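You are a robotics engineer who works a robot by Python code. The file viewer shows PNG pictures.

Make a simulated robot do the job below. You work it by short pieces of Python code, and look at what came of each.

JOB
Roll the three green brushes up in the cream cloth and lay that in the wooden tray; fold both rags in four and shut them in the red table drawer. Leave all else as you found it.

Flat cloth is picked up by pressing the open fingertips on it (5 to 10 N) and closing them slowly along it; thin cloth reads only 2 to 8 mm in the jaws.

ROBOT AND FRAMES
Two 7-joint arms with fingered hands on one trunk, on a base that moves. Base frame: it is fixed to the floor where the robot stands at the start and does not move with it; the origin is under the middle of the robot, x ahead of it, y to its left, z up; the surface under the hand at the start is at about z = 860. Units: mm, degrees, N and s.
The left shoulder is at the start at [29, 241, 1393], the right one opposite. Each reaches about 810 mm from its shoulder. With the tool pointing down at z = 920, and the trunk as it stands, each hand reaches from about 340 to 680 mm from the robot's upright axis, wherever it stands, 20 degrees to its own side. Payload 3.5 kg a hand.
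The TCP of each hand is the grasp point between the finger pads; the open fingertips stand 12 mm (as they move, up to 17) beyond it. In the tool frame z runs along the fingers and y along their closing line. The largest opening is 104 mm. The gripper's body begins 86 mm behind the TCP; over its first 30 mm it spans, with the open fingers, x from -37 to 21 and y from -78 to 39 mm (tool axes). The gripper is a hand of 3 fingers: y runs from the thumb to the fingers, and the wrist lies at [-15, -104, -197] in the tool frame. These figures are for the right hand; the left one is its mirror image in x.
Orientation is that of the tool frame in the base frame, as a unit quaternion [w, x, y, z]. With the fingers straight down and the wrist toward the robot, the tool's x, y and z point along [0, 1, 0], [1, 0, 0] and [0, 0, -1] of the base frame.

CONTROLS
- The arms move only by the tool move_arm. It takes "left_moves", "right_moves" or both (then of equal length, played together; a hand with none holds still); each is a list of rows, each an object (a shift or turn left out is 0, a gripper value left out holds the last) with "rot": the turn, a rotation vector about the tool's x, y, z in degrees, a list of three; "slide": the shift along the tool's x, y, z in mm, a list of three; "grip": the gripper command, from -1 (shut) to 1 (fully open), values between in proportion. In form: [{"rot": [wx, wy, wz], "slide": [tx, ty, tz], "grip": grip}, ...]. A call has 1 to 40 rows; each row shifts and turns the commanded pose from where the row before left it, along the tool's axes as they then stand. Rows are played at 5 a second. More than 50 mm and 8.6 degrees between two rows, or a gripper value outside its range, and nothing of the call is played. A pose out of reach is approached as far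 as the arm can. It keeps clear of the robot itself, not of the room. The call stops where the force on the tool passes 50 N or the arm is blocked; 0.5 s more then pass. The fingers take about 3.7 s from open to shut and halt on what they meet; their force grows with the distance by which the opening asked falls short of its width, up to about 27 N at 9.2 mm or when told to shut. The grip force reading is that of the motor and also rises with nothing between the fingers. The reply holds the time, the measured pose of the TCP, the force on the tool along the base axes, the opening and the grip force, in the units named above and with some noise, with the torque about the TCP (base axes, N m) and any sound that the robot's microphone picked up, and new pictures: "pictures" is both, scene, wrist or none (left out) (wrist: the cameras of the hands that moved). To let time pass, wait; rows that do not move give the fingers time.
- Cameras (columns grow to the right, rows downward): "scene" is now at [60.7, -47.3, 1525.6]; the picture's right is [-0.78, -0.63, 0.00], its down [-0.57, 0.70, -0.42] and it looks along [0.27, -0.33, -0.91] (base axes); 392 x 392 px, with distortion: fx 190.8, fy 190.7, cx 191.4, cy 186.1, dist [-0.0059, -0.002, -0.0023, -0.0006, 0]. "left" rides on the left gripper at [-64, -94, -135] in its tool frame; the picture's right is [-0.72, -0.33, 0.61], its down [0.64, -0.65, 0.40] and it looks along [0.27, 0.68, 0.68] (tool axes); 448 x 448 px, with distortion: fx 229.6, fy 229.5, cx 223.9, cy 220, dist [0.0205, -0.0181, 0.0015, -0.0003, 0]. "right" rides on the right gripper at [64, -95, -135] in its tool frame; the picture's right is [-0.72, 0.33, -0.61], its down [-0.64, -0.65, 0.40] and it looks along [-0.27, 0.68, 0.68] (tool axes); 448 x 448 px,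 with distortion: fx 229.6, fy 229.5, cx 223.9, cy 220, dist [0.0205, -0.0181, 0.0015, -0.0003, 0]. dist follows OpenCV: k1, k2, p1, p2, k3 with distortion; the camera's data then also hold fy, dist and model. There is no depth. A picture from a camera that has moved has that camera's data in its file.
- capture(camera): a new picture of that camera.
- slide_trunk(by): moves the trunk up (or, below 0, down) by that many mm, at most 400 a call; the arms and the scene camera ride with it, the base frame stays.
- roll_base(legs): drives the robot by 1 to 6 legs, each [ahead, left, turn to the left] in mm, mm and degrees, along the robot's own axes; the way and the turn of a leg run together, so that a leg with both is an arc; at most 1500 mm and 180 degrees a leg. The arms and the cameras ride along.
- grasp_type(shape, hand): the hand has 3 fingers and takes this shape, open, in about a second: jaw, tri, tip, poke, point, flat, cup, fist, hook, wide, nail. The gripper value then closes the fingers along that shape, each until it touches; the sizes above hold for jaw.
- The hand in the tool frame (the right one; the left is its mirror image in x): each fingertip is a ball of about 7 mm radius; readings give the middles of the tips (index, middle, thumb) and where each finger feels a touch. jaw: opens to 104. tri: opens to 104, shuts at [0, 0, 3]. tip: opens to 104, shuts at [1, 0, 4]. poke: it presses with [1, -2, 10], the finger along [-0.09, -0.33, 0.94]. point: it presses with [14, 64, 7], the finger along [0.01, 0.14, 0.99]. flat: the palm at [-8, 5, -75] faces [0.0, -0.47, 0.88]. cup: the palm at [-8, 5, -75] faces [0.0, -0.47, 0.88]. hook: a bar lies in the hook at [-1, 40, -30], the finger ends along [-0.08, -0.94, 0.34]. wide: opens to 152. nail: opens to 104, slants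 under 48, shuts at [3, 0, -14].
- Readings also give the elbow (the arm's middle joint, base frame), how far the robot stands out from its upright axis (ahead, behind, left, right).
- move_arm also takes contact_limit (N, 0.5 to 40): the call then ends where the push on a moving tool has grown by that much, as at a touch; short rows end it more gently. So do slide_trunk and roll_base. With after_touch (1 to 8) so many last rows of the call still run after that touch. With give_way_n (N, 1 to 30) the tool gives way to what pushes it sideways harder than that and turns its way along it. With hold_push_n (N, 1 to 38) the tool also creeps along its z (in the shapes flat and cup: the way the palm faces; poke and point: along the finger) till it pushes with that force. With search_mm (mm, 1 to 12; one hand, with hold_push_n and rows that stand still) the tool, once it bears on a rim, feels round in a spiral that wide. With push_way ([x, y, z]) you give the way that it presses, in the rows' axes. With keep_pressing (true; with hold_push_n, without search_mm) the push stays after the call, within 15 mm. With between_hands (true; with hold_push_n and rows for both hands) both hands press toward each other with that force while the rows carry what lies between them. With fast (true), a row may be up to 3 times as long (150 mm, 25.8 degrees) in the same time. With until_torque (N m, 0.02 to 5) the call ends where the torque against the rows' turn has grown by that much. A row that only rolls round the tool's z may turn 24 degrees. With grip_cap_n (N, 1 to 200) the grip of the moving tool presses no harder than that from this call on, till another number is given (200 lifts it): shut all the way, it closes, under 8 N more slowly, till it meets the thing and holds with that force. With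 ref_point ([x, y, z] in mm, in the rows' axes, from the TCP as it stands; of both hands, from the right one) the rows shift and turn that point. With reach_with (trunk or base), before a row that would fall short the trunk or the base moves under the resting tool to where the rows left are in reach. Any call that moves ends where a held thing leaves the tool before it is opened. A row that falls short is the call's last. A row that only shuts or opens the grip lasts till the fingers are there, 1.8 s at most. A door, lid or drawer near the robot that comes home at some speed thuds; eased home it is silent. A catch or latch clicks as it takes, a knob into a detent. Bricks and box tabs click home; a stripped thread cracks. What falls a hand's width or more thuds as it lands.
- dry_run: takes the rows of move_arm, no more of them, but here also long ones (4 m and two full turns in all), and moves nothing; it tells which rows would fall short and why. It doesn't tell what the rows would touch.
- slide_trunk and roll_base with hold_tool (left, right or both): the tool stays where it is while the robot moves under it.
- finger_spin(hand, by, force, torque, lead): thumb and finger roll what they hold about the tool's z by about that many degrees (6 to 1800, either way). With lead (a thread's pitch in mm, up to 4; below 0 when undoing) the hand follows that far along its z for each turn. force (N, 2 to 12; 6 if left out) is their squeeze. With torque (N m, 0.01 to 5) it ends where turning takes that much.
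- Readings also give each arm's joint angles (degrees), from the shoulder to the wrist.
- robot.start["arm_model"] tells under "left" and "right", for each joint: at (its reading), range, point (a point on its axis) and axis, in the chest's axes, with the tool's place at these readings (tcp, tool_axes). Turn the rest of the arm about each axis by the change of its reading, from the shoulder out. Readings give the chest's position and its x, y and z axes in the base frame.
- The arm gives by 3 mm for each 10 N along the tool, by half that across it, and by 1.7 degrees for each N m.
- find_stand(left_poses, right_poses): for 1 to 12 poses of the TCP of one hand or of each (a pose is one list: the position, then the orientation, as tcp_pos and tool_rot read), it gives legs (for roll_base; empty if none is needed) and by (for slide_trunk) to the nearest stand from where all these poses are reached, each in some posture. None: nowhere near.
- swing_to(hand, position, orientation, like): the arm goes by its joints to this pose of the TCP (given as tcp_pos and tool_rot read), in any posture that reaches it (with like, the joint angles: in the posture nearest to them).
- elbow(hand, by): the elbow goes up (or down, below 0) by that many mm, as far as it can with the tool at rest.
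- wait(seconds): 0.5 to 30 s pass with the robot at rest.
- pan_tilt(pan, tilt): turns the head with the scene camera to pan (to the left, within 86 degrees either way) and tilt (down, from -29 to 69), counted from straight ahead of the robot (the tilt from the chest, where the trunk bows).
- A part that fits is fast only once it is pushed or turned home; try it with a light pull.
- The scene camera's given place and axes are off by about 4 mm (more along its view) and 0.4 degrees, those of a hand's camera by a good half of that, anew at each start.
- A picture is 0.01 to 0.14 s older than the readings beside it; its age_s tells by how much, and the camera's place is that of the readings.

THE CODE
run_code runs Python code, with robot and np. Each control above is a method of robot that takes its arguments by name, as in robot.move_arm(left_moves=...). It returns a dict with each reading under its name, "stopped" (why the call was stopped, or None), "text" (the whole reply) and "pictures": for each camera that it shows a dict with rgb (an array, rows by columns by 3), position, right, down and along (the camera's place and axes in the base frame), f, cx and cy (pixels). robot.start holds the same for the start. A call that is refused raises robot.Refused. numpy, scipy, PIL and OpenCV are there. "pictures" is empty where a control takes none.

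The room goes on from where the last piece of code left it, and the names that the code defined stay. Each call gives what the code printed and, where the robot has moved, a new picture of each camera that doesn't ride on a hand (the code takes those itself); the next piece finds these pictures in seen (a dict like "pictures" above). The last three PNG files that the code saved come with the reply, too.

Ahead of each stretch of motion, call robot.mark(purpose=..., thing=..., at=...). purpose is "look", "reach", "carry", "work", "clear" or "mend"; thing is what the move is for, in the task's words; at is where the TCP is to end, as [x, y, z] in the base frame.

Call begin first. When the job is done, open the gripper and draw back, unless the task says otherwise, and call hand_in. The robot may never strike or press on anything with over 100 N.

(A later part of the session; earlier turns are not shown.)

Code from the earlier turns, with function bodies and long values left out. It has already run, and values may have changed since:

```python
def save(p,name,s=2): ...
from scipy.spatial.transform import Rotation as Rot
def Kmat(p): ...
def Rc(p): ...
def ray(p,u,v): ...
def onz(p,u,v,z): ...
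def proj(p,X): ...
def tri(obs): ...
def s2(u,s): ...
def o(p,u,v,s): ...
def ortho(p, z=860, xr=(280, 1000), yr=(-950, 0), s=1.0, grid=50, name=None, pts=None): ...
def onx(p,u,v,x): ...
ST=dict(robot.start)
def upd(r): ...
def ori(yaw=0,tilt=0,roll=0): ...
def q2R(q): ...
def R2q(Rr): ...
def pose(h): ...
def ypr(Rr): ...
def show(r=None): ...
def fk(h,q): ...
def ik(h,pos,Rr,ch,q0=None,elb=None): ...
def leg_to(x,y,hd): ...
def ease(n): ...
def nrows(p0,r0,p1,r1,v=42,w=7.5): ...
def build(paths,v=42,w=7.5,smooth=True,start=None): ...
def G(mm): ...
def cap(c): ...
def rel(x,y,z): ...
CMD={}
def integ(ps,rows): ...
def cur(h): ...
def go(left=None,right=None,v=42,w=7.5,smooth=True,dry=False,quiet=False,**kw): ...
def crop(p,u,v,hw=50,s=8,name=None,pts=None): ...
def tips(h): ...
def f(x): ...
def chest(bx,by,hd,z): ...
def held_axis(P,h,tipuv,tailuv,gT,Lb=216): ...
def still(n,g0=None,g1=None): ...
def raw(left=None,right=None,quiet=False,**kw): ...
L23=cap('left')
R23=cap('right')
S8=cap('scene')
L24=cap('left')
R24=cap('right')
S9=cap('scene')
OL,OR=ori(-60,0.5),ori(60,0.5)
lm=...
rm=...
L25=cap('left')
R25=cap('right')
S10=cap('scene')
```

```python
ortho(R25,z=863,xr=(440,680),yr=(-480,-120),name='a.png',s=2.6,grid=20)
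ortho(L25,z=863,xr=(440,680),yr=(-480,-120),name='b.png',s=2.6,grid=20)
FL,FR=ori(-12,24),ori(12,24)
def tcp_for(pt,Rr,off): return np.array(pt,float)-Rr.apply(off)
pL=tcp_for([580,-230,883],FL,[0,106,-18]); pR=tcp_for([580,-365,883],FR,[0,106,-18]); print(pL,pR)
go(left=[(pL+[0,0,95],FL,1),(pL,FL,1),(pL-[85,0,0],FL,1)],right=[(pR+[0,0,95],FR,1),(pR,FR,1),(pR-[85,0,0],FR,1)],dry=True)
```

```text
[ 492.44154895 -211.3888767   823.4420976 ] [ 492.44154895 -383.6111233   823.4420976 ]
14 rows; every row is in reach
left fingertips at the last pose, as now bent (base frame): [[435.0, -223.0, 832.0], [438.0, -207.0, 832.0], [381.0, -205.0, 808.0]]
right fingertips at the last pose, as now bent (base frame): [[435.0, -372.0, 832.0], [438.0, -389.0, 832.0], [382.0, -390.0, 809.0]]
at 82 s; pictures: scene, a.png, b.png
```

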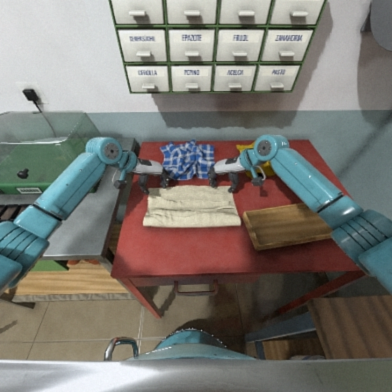

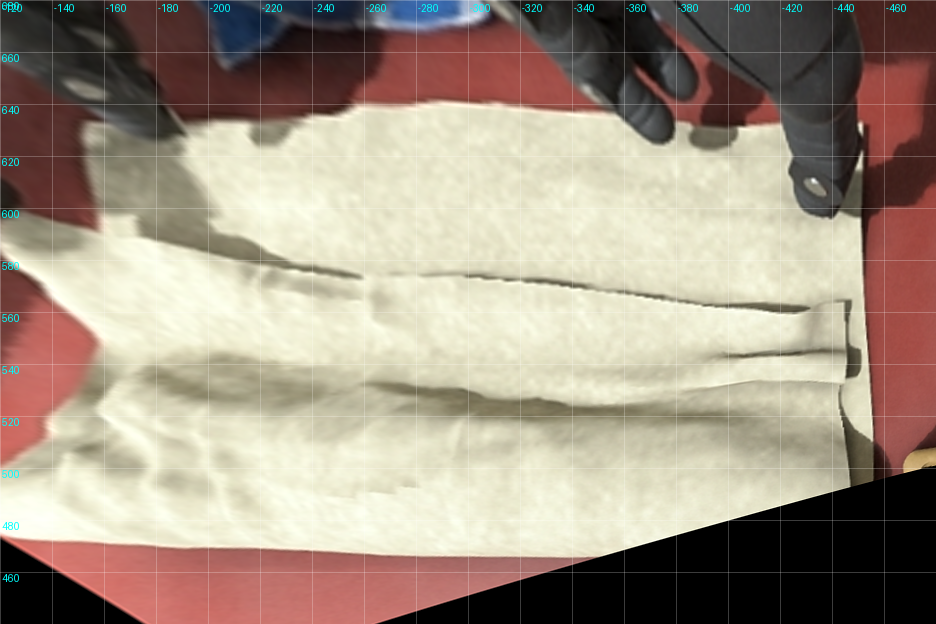

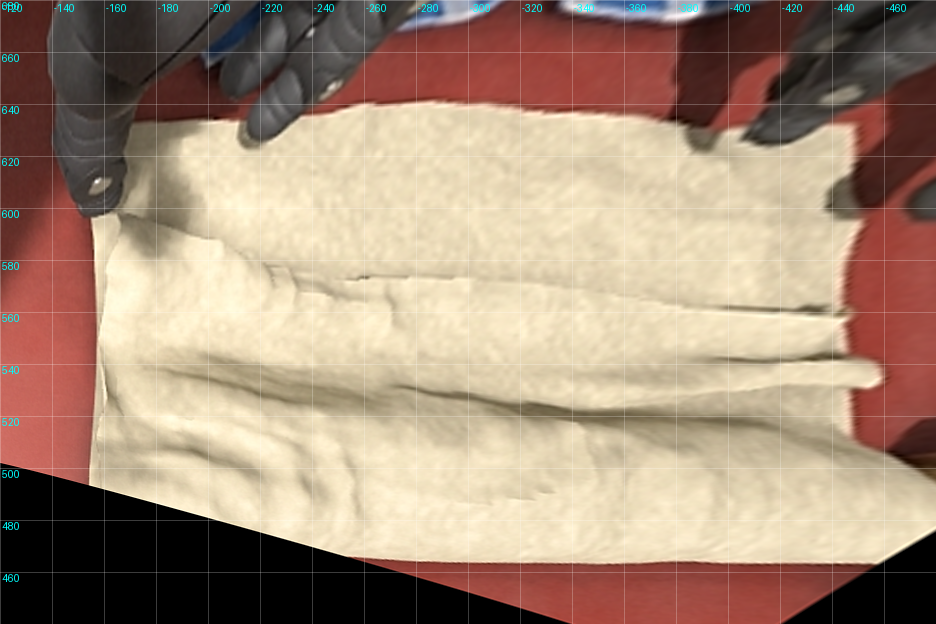

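```python
robot.mark(purpose="reach",thing="the rolled brushes, to roll them snug",at=list(map(float,pR)))
r=go(left=[([585,-190,915],ori(-48,6),G(46)),(pL+[0,0,97],FL,G(46))],right=[([585,-410,915],ori(48,6),G(46)),(pR+[0,0,97],FR,G(46))],quiet=True)
upd(robot.grasp_type(shape='flat',hand='left')); r=upd(robot.grasp_type(shape='flat',hand='right')); show(r)
print(ST['left_fingertips'],ST['right_fingertips'])
r=go(left=[(pL+[0,0,18],FL,None)],right=[(pR+[0,0,18],FR,None)],v=30)
print(tips('left').round(),tips('right').round())
L26=cap('left');R26=cap('right'); save(L26,'a.png',2); save(R26,'b.png',2); save(cap('scene'),'c.png',3)
```

```text
t 85.9 stopped None base [26.3, -287.1, -1.9] chest [65.1, -289.0, 1242.3] out [560.0, 240.0, 370.0, 400.0]
  left [492.4, -211.6, 921.1] [-12.   23.7  -0.2] F [0.6, 0.9, 0.5] open 96.0 gf 0.0 elb [133.0, 10.0, 946.0] q [8.3, 14.5, -33.0, 126.4, -13.9, -65.8, 29.6]
  right [492.7, -383.7, 920.8] [12.1 23.9 -0.3] F [0.2, -0.4, 0.2] open 96.0 gf 0.0 elb [140.0, -618.0, 957.0] q [14.4, 20.0, -38.8, 124.6, -10.6, -65.5, 34.6]
[[-11.7, 96.2, -23.4], [10.4, 105.7, -18.3], [-40.9, 57.2, -46.9]] [[11.5, 90.5, -17.5], [-10.3, 99.2, -11.9], [47.4, 53.0, -45.2]]
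t 87.1 stopped None base [26.3, -287.1, -1.9] chest [65.3, -289.0, 1241.9] out [570.0, 240.0, 370.0, 390.0]
  left [492.9, -211.0, 840.7] [-12.1  24.3  -0. ] F [0.5, 0.7, 0.7] open 96.0 gf 0.0 elb [105.0, 13.0, 944.0] q [3.0, 14.9, -33.6, 113.6, -20.9, -49.0, 36.3]
  right [492.4, -383.2, 840.9] [11.9 24.1  0.2] F [0.3, -0.5, 0.6] open 96.0 gf 0.0 elb [110.0, -613.0, 950.0] q [8.4, 19.2, -39.1, 112.2, -17.8, -49.5, 39.7]
[[ 567. -239.  902.]
 [ 582. -219.  901.]
 [ 516. -258.  907.]] [[ 566. -356.  903.]
 [ 581. -376.  903.]
 [ 516. -337.  906.]]
at 87 s; pictures: scene, a.png, b.png, c.png
```

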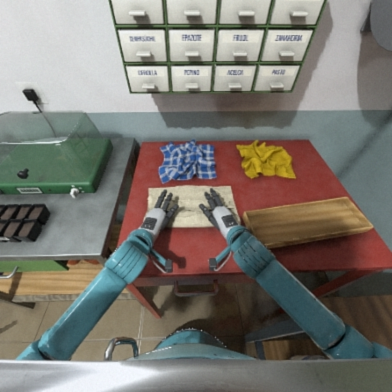

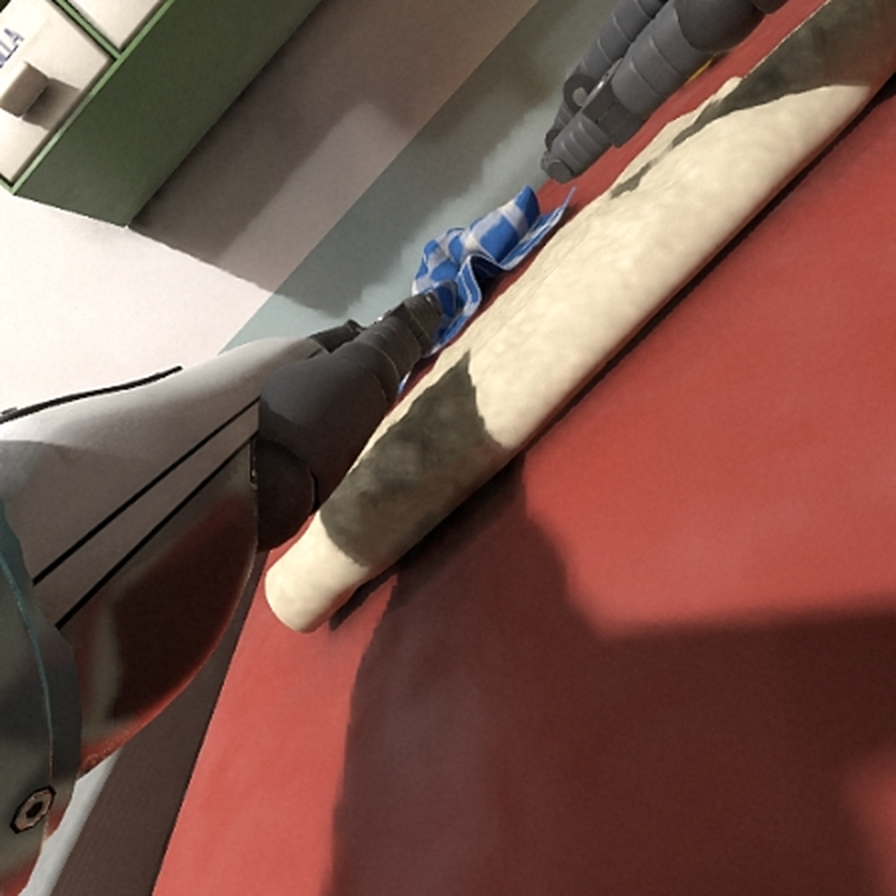

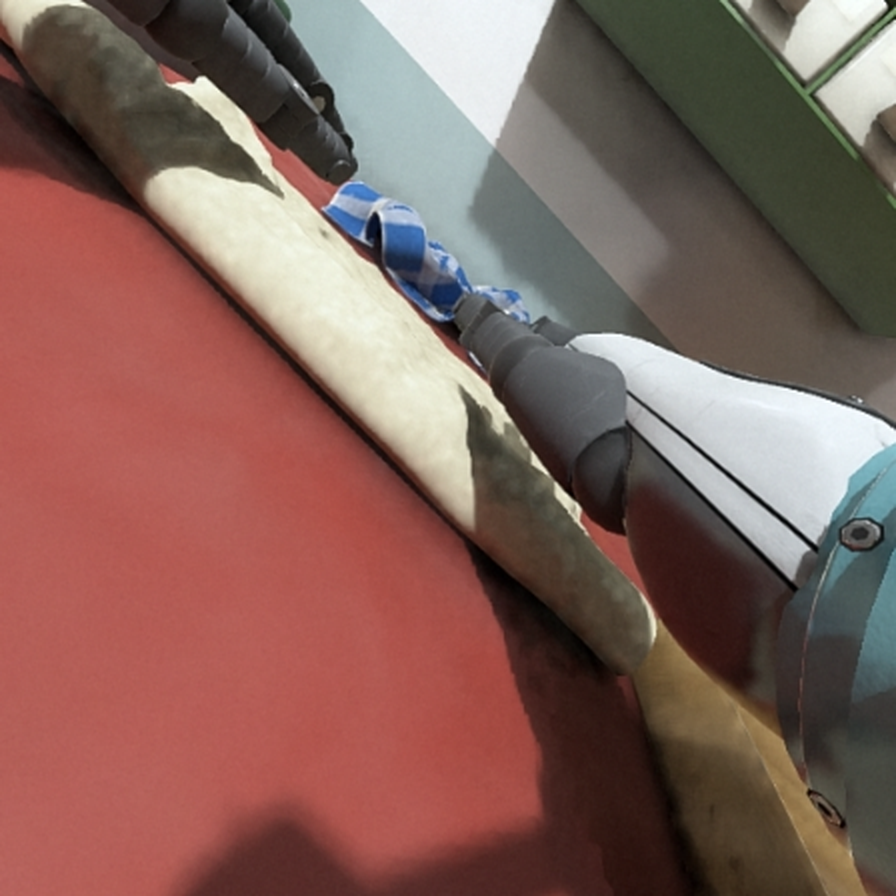

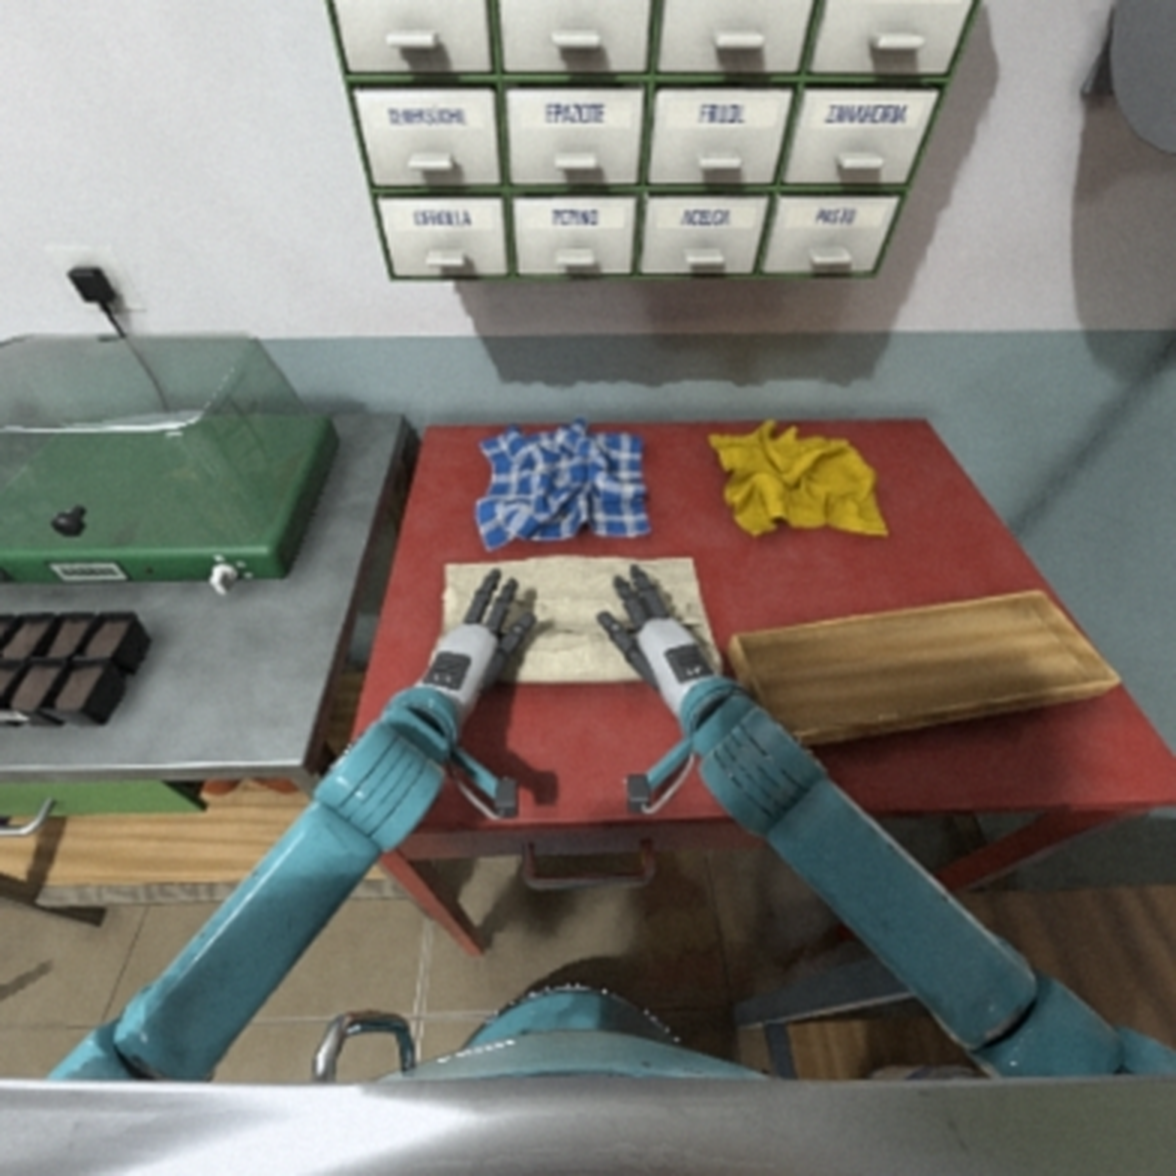

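```python
FL,FR=ori(-12,20),ori(12,20)
oT=[0,106,-18]
robot.mark(purpose="work",thing="roll the brushes snug in the cloth",at=list(map(float,tcp_for([495,-365,883],FR,oT))))
r=go(left=[(tcp_for([577,-230,890],FL,oT),FL,None),(tcp_for([577,-230,872],FL,oT),FL,None)],right=[(tcp_for([570,-365,890],FR,oT),FR,None),(tcp_for([570,-365,872],FR,oT),FR,None)],v=4,contact_limit=3)
print(tips('left').round(),tips('right').round(),ST['left_ft_torque'],ST['right_ft_torque'])
L27=cap('left');R27=cap('right'); save(L27,'a.png',2); save(R27,'b.png',2)
```

```text
t 89.6 stopped None base [26.3, -287.1, -1.9] chest [65.0, -289.0, 1241.9] out [560.0, 240.0, 370.0, 390.0]
  left [485.7, -210.5, 820.3] [-12.2  20.1   0.3] F [0.4, 0.7, 1.9] open 96.0 gf 0.0 elb [108.0, 11.0, 943.0] q [3.6, 14.6, -34.0, 111.5, -18.8, -51.2, 35.1]
  right [478.9, -384.5, 820.5] [11.9 20.1  0. ] F [-0.7, -0.7, 3.2] open 96.0 gf 0.0 elb [106.0, -613.0, 950.0] q [7.7, 19.2, -39.6, 111.1, -16.2, -51.1, 38.9]
[[ 564. -239.  875.]
 [ 579. -220.  874.]
 [ 514. -257.  884.]] [[ 556. -356.  877.]
 [ 571. -376.  876.]
 [ 508. -338.  884.]] [-0.15, 0.09, -0.06] [0.19, -0.07, 0.05]
at 90 s; pictures: scene, a.png, b.png
```

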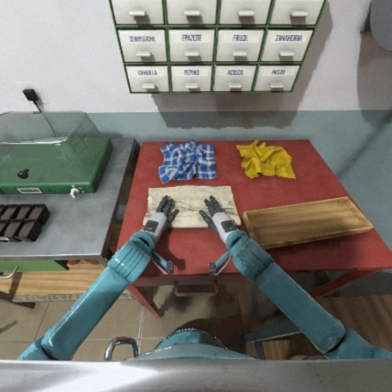

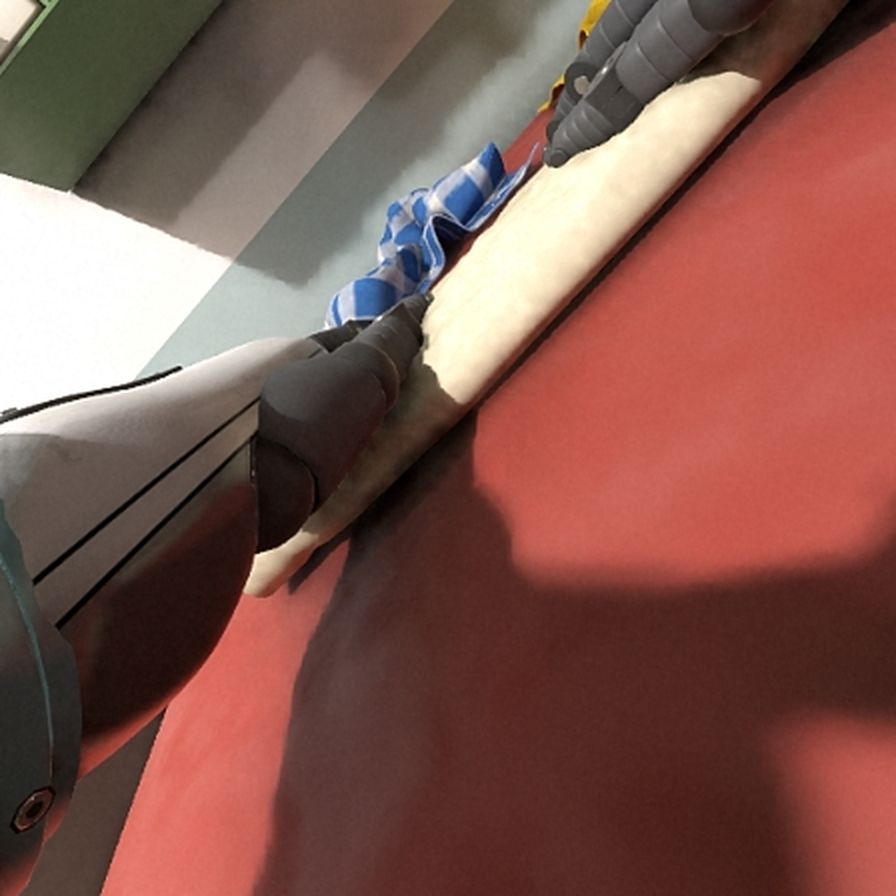

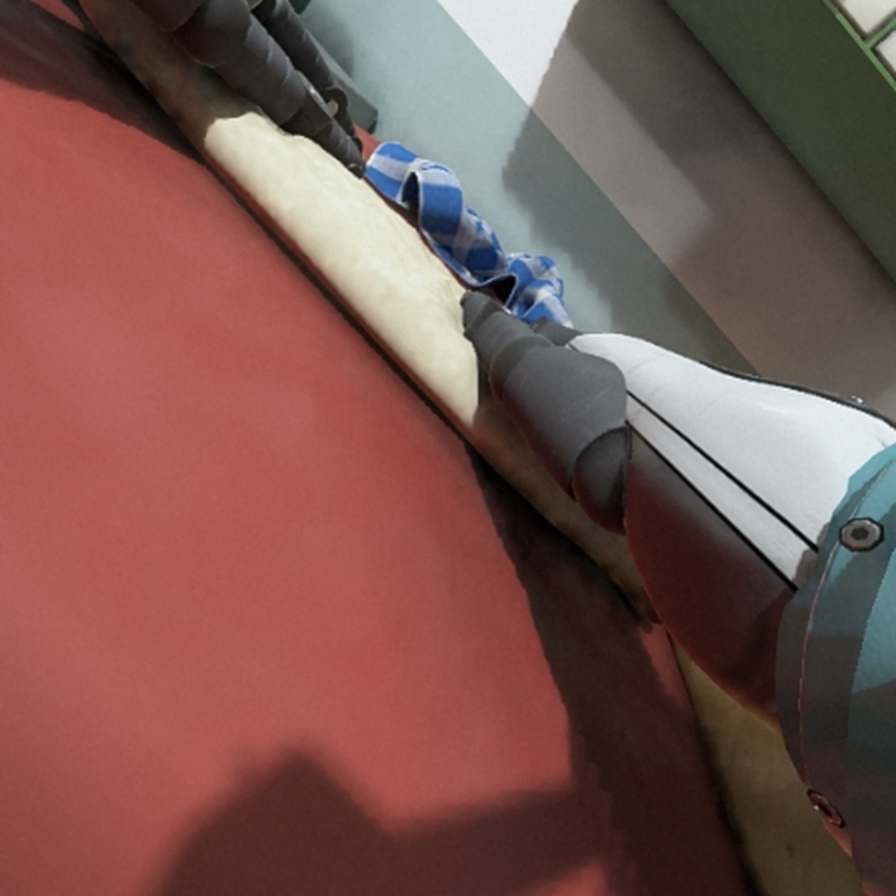

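```python
CMD.clear(); (pl,Rl),(pr,Rq)=pose('left'),pose('right')
r=go(left=[(pl+[-88,0,5],Rl,None,12)],right=[(pr+[-74,0,4],Rq,None,12)],hold_push_n=3)
print(tips('left').round(),tips('right').round(),ST['left_ft_torque'],ST['right_ft_torque'])
S11=cap('scene'); ortho(S11,z=865,xr=(360,700),yr=(-520,-100),name='c.png',s=2.2,grid=20)
L28=cap('left');R28=cap('right'); save(L28,'a.png',2); save(R28,'b.png',2)
```

```text
t 92.5 stopped None base [26.3, -287.1, -1.9] chest [65.0, -289.0, 1241.9] out [480.0, 240.0, 370.0, 400.0]
  left [397.4, -210.9, 824.7] [-12.3  20.2   0.5] F [0.8, 0.5, 2.0] open 0.0 gf 0.1 elb [26.0, 19.0, 953.0] q [-12.3, 15.9, -35.6, 124.1, -29.7, -51.1, 37.2]
  right [404.5, -384.3, 824.3] [11.9 20.4 -0.1] F [0.5, -0.5, 3.2] open 0.0 gf 0.0 elb [39.0, -622.0, 954.0] q [-5.5, 21.5, -40.0, 122.5, -25.4, -52.0, 40.9]
[[ 475. -240.  883.]
 [ 490. -221.  878.]
 [ 425. -258.  887.]] [[ 482. -356.  883.]
 [ 497. -376.  880.]
 [ 431. -338.  888.]] [-0.11, 0.03, -0.08] [0.18, -0.18, 0.07]
at 93 s; pictures: scene, c.png, a.png, b.png
```

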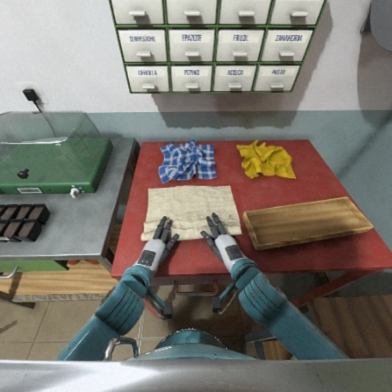

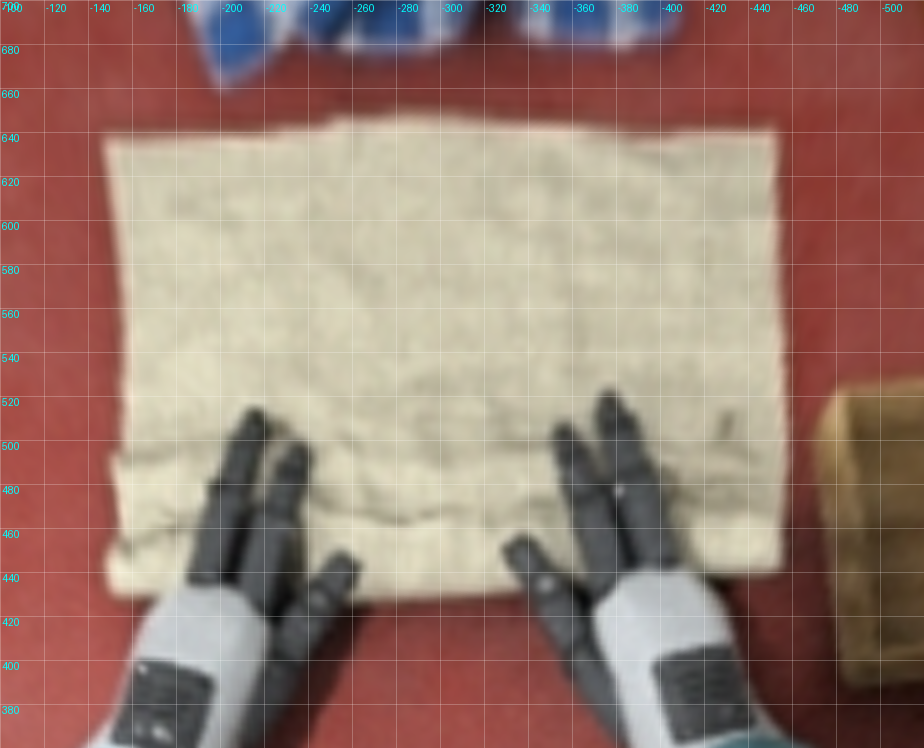

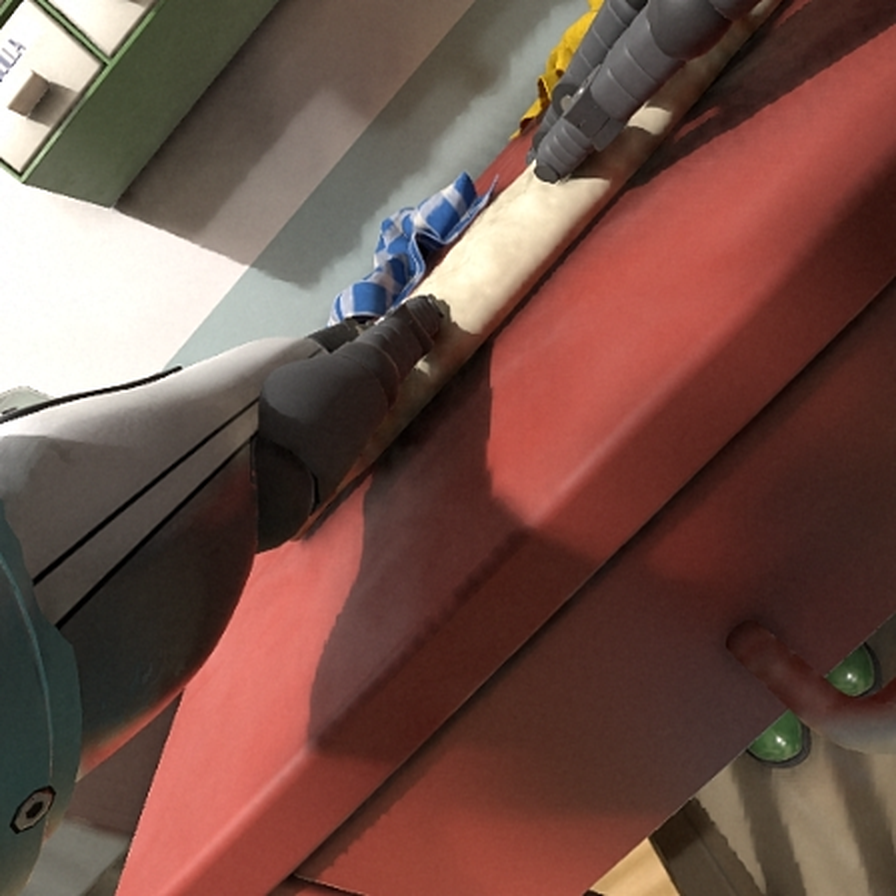

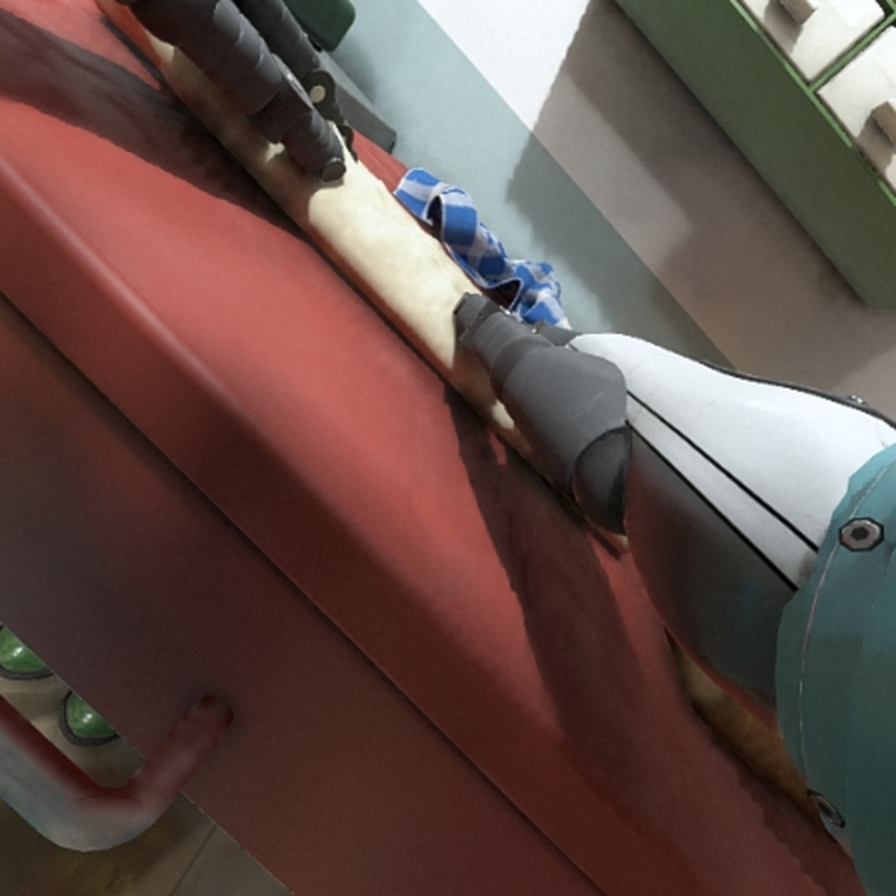

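```python
CMD.clear(); (pl,Rl),(pr,Rq)=pose('left'),pose('right')
robot.mark(purpose="reach",thing="far edge of the cream cloth",at=[607,-415,890])
r=go(left=[(pl+[0,0,25],Rl,None),([470,-195,925],ori(-25,12),None)],right=[(pr+[0,0,25],Rq,None),([470,-400,925],ori(25,12),None)],quiet=True)
upd(robot.grasp_type(shape='jaw',hand='left')); r=upd(robot.grasp_type(shape='jaw',hand='right'))
OL,OR=ori(-70,0.5),ori(70,0.5)
lm=[([590,-182,915],ori(-62,2),G(50)),([608,-190,890],OL,G(50),6)]
rm=[([590,-416,915],ori(62,2),G(50)),([608,-410,890],OR,G(50),6)]
r=go(left=lm,right=rm)
L29=cap('left');R29=cap('right'); save(R29,'c.png',2)
ortho(R29,z=862,xr=(400,680),yr=(-480,-120),name='a.png',s=2.6,grid=20,pts=tips('right'))
ortho(L29,z=862,xr=(400,680),yr=(-480,-120),name='b.png',s=2.6,grid=20,pts=tips('left'))
```

```text
t 98.8 stopped None base [26.3, -287.1, -1.9] chest [65.4, -289.1, 1241.9] out [620.0, 240.0, 390.0, 380.0]
  left [608.2, -190.9, 889.9] [-70.2   0.2  -0.2] F [0.0, 0.3, 0.3] open 50.4 gf 0.0 elb [328.0, 16.0, 1060.0] q [53.4, 17.2, -35.6, 65.8, 63.6, -73.9, -46.5]
  right [608.6, -409.8, 889.3] [70.   0.6  0.1] F [-0.1, 0.0, 0.4] open 50.4 gf 0.0 elb [321.0, -604.0, 1077.0] q [58.2, 16.3, -42.3, 59.3, 70.0, -71.1, -50.7]
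at 99 s; pictures: scene, c.png, a.png, b.png
```

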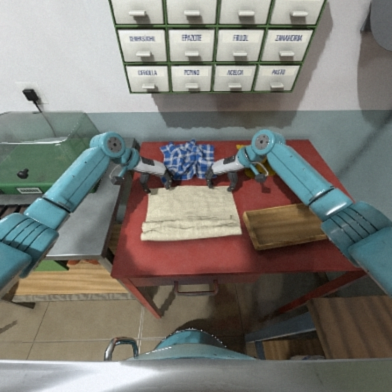

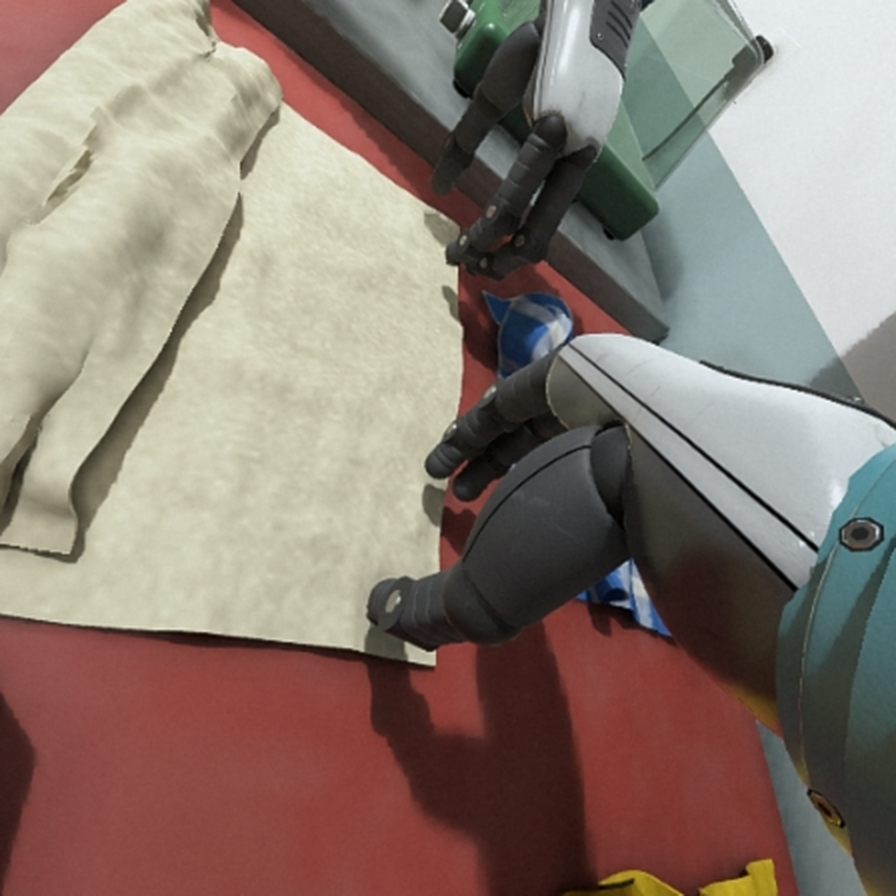

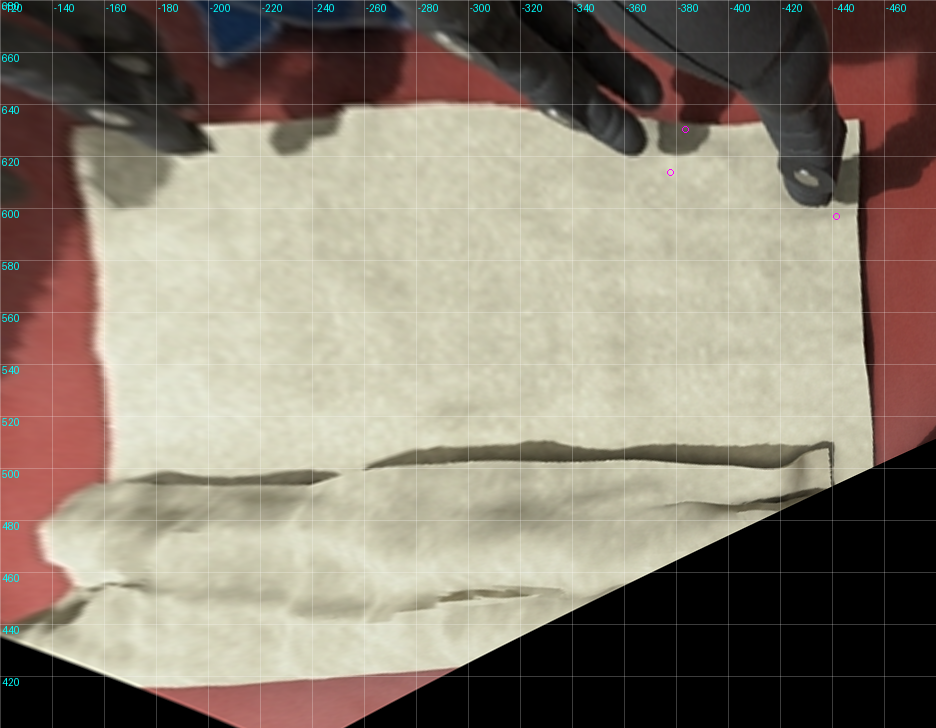

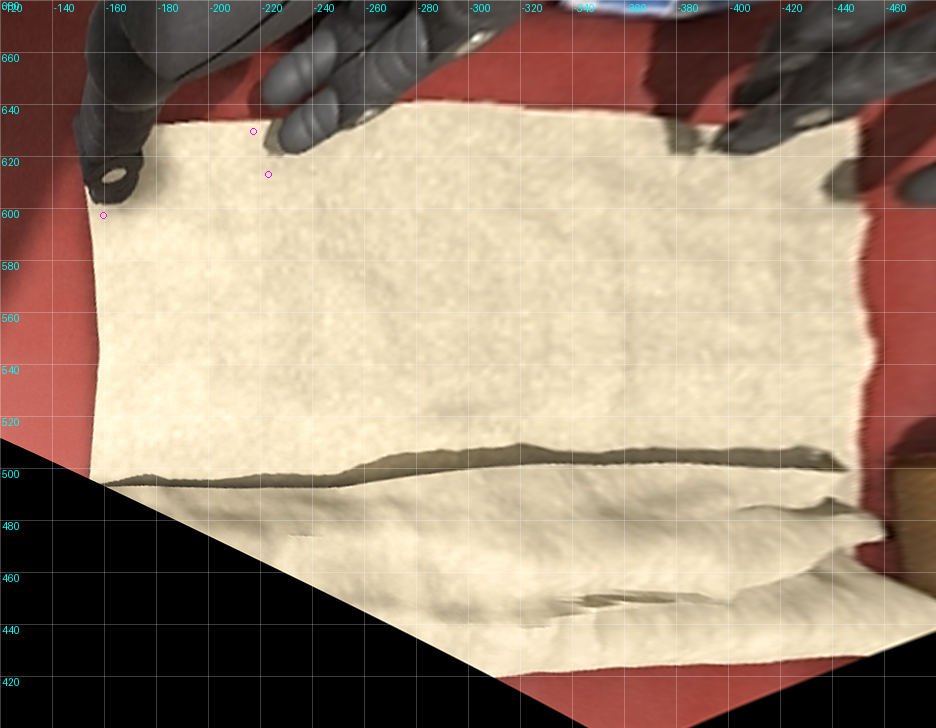

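```python
def pinch_path(p,Rr,op,z=870,follow=0.0,sink=1.5,n=None,rise=1.5):
    n=n or int(round(op/5)); ydir=Rr.apply([0,1,0]); ydir[2]=0
    P=np.array([p[0],p[1],z],float)
    w=[(P+[0,0,5],Rr,G(op),2),(P,Rr,G(op),3)]
    for i in range(n):
        t=(i+1)/n; w.append((P+ydir*follow*t-[0,0,sink*t],Rr,G(op*(1-t)),1))
    w.append((P+ydir*follow-[0,0,sink-rise],Rr,-1,2))
    return w
robot.mark(purpose="work",thing="pinch the far edge of the cream cloth",at=[613,-391,870])
r=go(left=pinch_path([606,-195],OL,50,follow=18),right=pinch_path([606,-408],OR,50,follow=18),smooth=False)
print(ST['left_fingertips'],ST['right_fingertips'])
L30=cap('left');R30=cap('right'); save(L30,'a.png',2); save(R30,'b.png',2)
```

```text
t 102.7 stopped None base [26.3, -287.1, -1.9] chest [64.6, -289.0, 1241.9] out [620.0, 240.0, 370.0, 360.0]
  left [612.0, -211.9, 871.1] [-70.1   0.8   0.1] F [0.6, 0.6, 3.2] open 4.4 gf 26.9 elb [330.0, -2.0, 1057.0] q [53.4, 13.7, -36.5, 61.0, 62.3, -70.3, -48.2]
  right [611.4, -391.2, 871.5] [70.   0.7  0.1] F [-1.7, 0.0, 4.7] open 3.4 gf 26.9 elb [325.0, -586.0, 1075.0] q [58.2, 12.8, -42.9, 54.5, 68.8, -68.3, -52.3]
[[-7.9, 7.1, 3.0], [10.8, 4.6, 1.7], [0.0, -2.7, -0.4]] [[6.4, 7.2, 2.9], [-12.3, 8.2, 3.4], [-1.9, -0.6, 0.7]]
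at 103 s; pictures: scene, a.png, b.png
```

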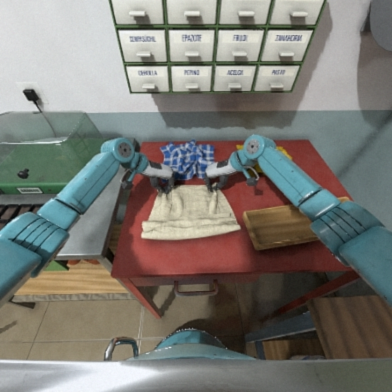

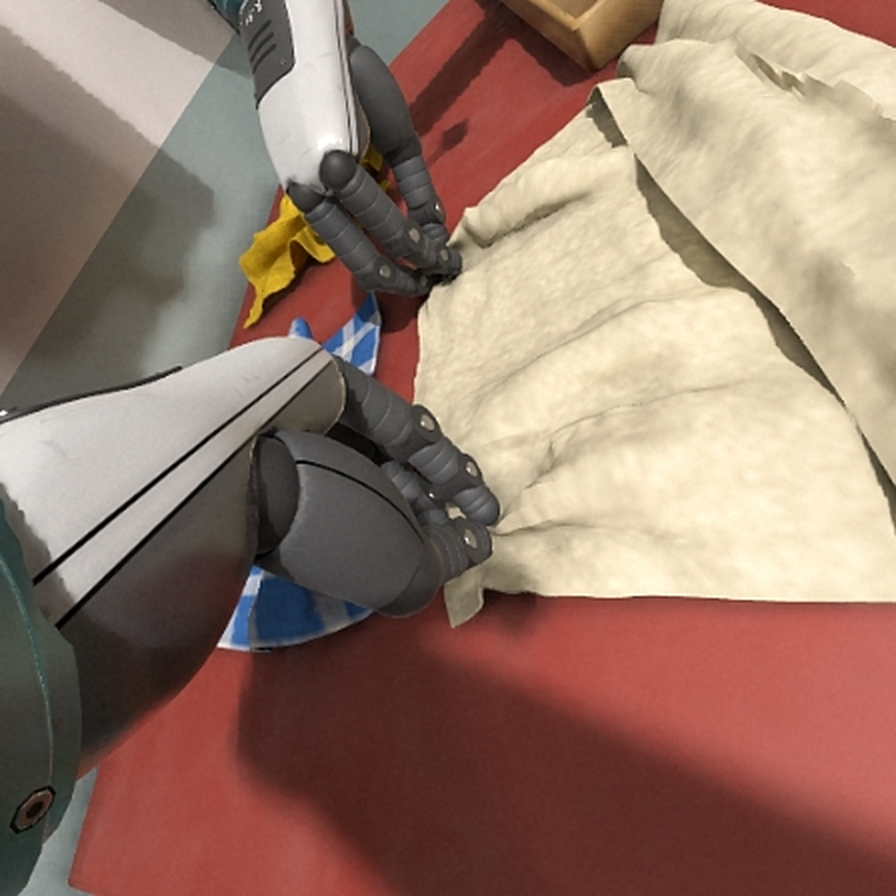

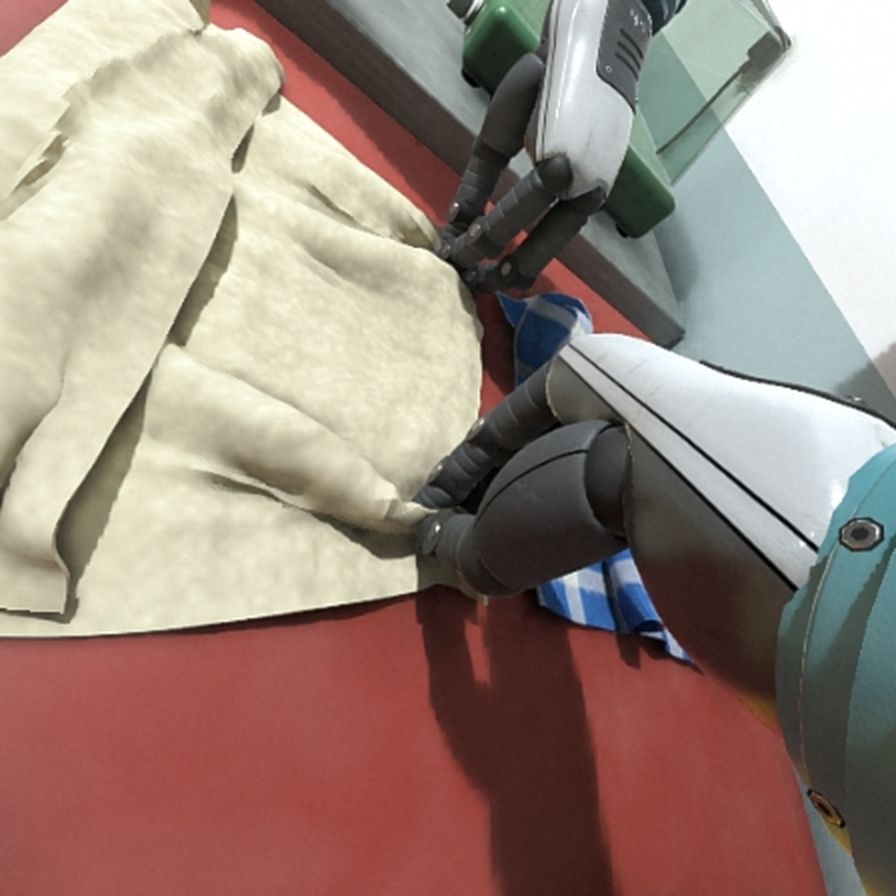

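```python
def ty(a): return Rot.from_euler('y',-a,degrees=True)
arc=[(606,892,2),(592,918,6),(555,950,12),(495,964,18),(440,947,24),(402,915,28),(384,890,30)]
lm=[([x,-210,z],ty(a)*OL,-1) for x,z,a in arc]; rm=[([x,-393,z],ty(a)*OR,-1) for x,z,a in arc]
go(left=lm,right=rm,dry=True,v=22)
robot.mark(purpose="work",thing="roll the cream cloth round the brushes",at=[384,-393,890])
r=go(left=lm,right=rm,v=22)
L31=cap('left');R31=cap('right'); save(L31,'a.png',2); save(R31,'b.png',2)
S12=cap('scene'); ortho(S12,z=872,xr=(320,640),yr=(-520,-100),name='c.png',s=2.2,grid=20)
```

```text
18 rows; every row is in reach
left fingertips at the last pose, as now bent (base frame): [[382.0, -218.0, 884.0], [396.0, -210.0, 894.0], [384.0, -206.0, 889.0]]
right fingertips at the last pose, as now bent (base frame): [[381.0, -386.0, 885.0], [397.0, -390.0, 894.0], [385.0, -395.0, 891.0]]
t 107.6 stopped stopped in row 17 (right hand): the arm was blocked (upper arm on something outside); the commanded pose is now the measured one base [31.4, -284.3, -1.6] chest [66.2, -288.5, 1241.9] out [420.0, 240.0, 480.0, 490.0]
  left [414.1, -208.1, 923.9] [-72.    9.5  25.5] F [0.8, 0.7, 0.3] open 1.3 gf 26.8 elb [159.0, 116.0, 995.0] q [14.5, 37.0, -38.1, 137.3, 25.6, -63.5, -18.1]
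  right [425.5, -381.6, 929.6] [ 72.7   9.1 -25.8] F [-0.1, -0.9, 0.5] open 1.5 gf 26.8 elb [170.0, -711.0, 1015.0] q [24.4, 39.9, -44.5, 133.5, 31.5, -60.4, -17.3]
  >> ['the right upper arm leant on something, up to 28 N', 'hardest press of base, trunk or arm so far: 52 N', 'stops so far: 1', 'stopped in row 17 (right hand): the arm was blocked (upper arm on something outside); the commanded pose is now the measured one']
at 108 s; hardest press of base, trunk or arm so far: 52 N; pictures: scene, a.png, b.png, c.png
```

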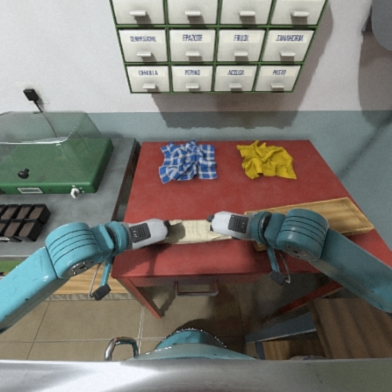

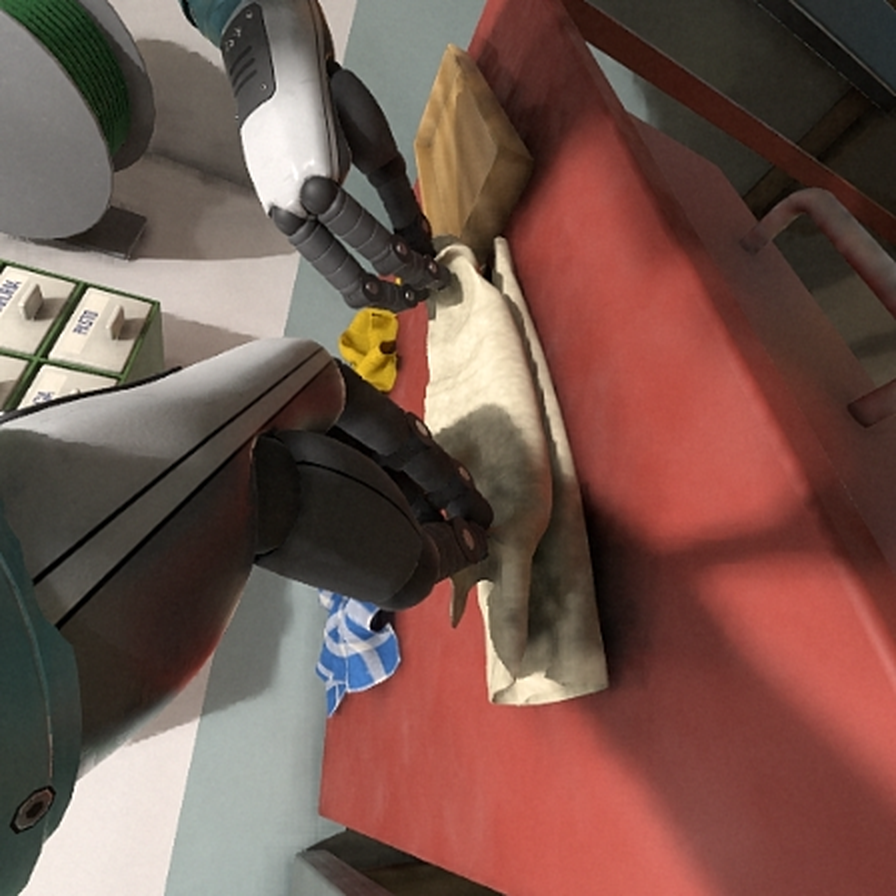

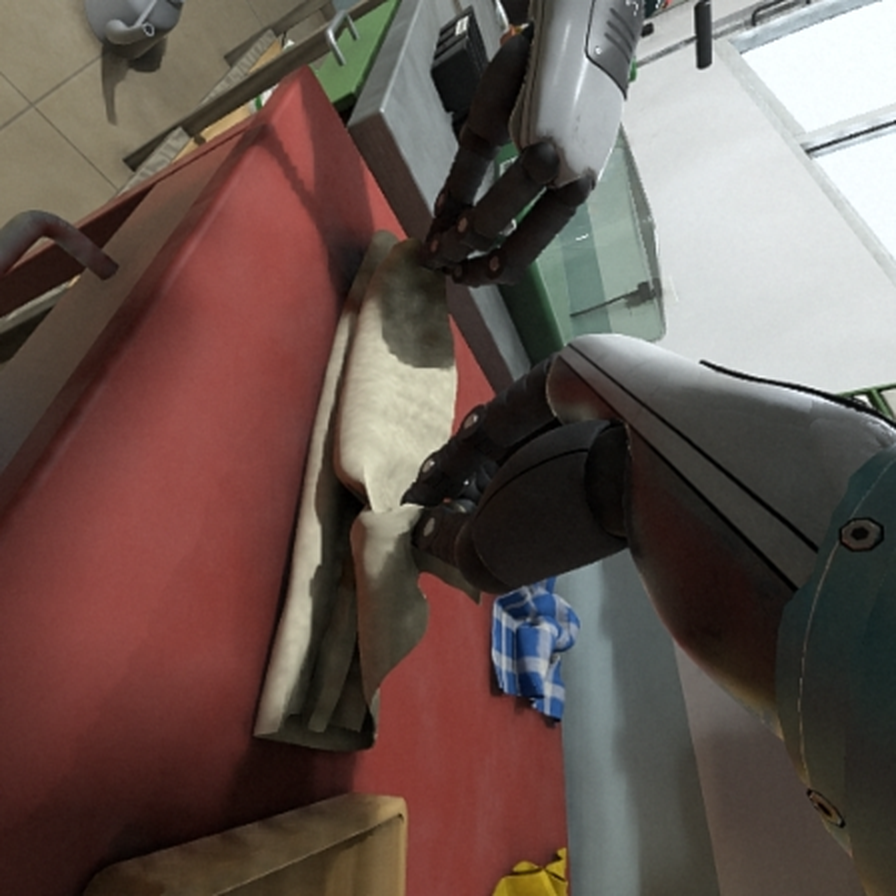

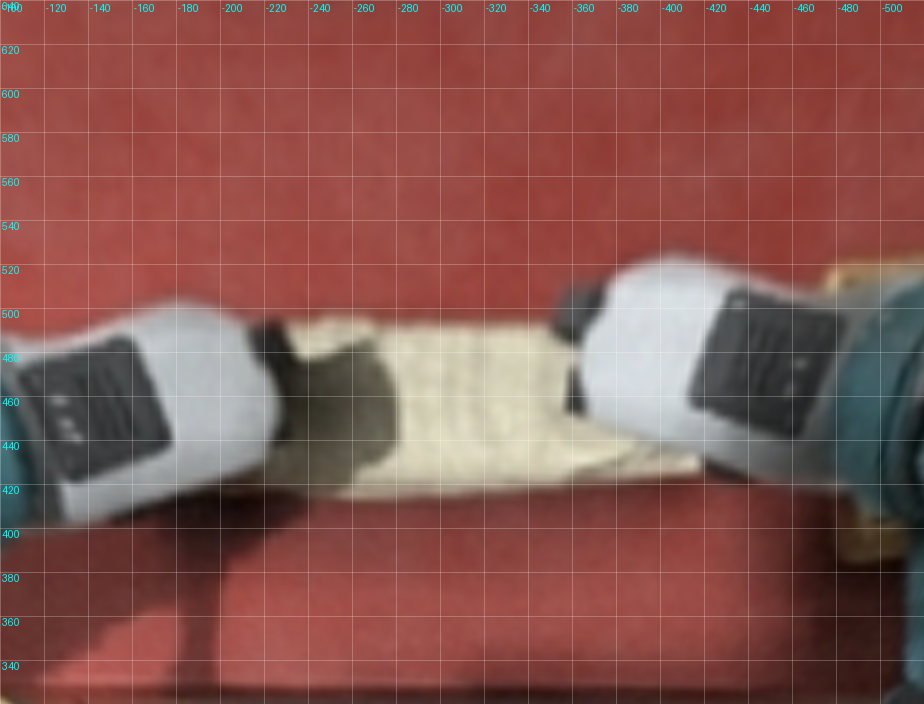

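```python
robot.mark(purpose="mend",thing="right elbow away from the orange cabinet",at=list(map(float,ST['right_tcp_pos'])))
r=upd(robot.elbow(hand='right',by=-40)); show(r); print(r['text'][-400:]); CMD.clear()
```

```text
t 108.6 stopped None base [31.7, -284.1, -1.6] chest [66.4, -288.5, 1241.8] out [420.0, 240.0, 480.0, 450.0]
  left [414.2, -207.7, 924.0] [-71.9   9.5  25.5] F [0.8, 0.6, 0.4] open 1.3 gf 26.7 elb [159.0, 117.0, 995.0] q [14.5, 37.0, -38.1, 137.3, 25.6, -63.5, -18.1]
  right [425.7, -381.5, 929.6] [ 72.7   9.1 -25.8] F [-0.2, -0.4, 0.4] open 1.5 gf 27.5 elb [138.0, -664.0, 975.0] q [14.0, 29.0, -31.3, 133.5, 32.5, -68.3, -31.3]
-68.3, -31.3]
right_elbow: [138.0, -664.0, 975.0]
trunk travel left (down, up): [-336.0, 418.0]
robot x, y, heading: [31.7, -284.1, -1.6]
stands out: [420.0, 240.0, 480.0, 450.0]
chest position: [66.4, -288.5, 1241.8]
chest axes: [[0.9945, -0.0308, -0.1003], [0.031, 0.9995, 0.0], [0.1003, -0.0031, 0.995]]
head pan, tilt: [-0.1, 48.0]
hardest press of base, trunk or arm so far: 52 N
stops so far: 1
at 109 s; hardest press of base, trunk or arm so far: 52 N; pictures: scene
```

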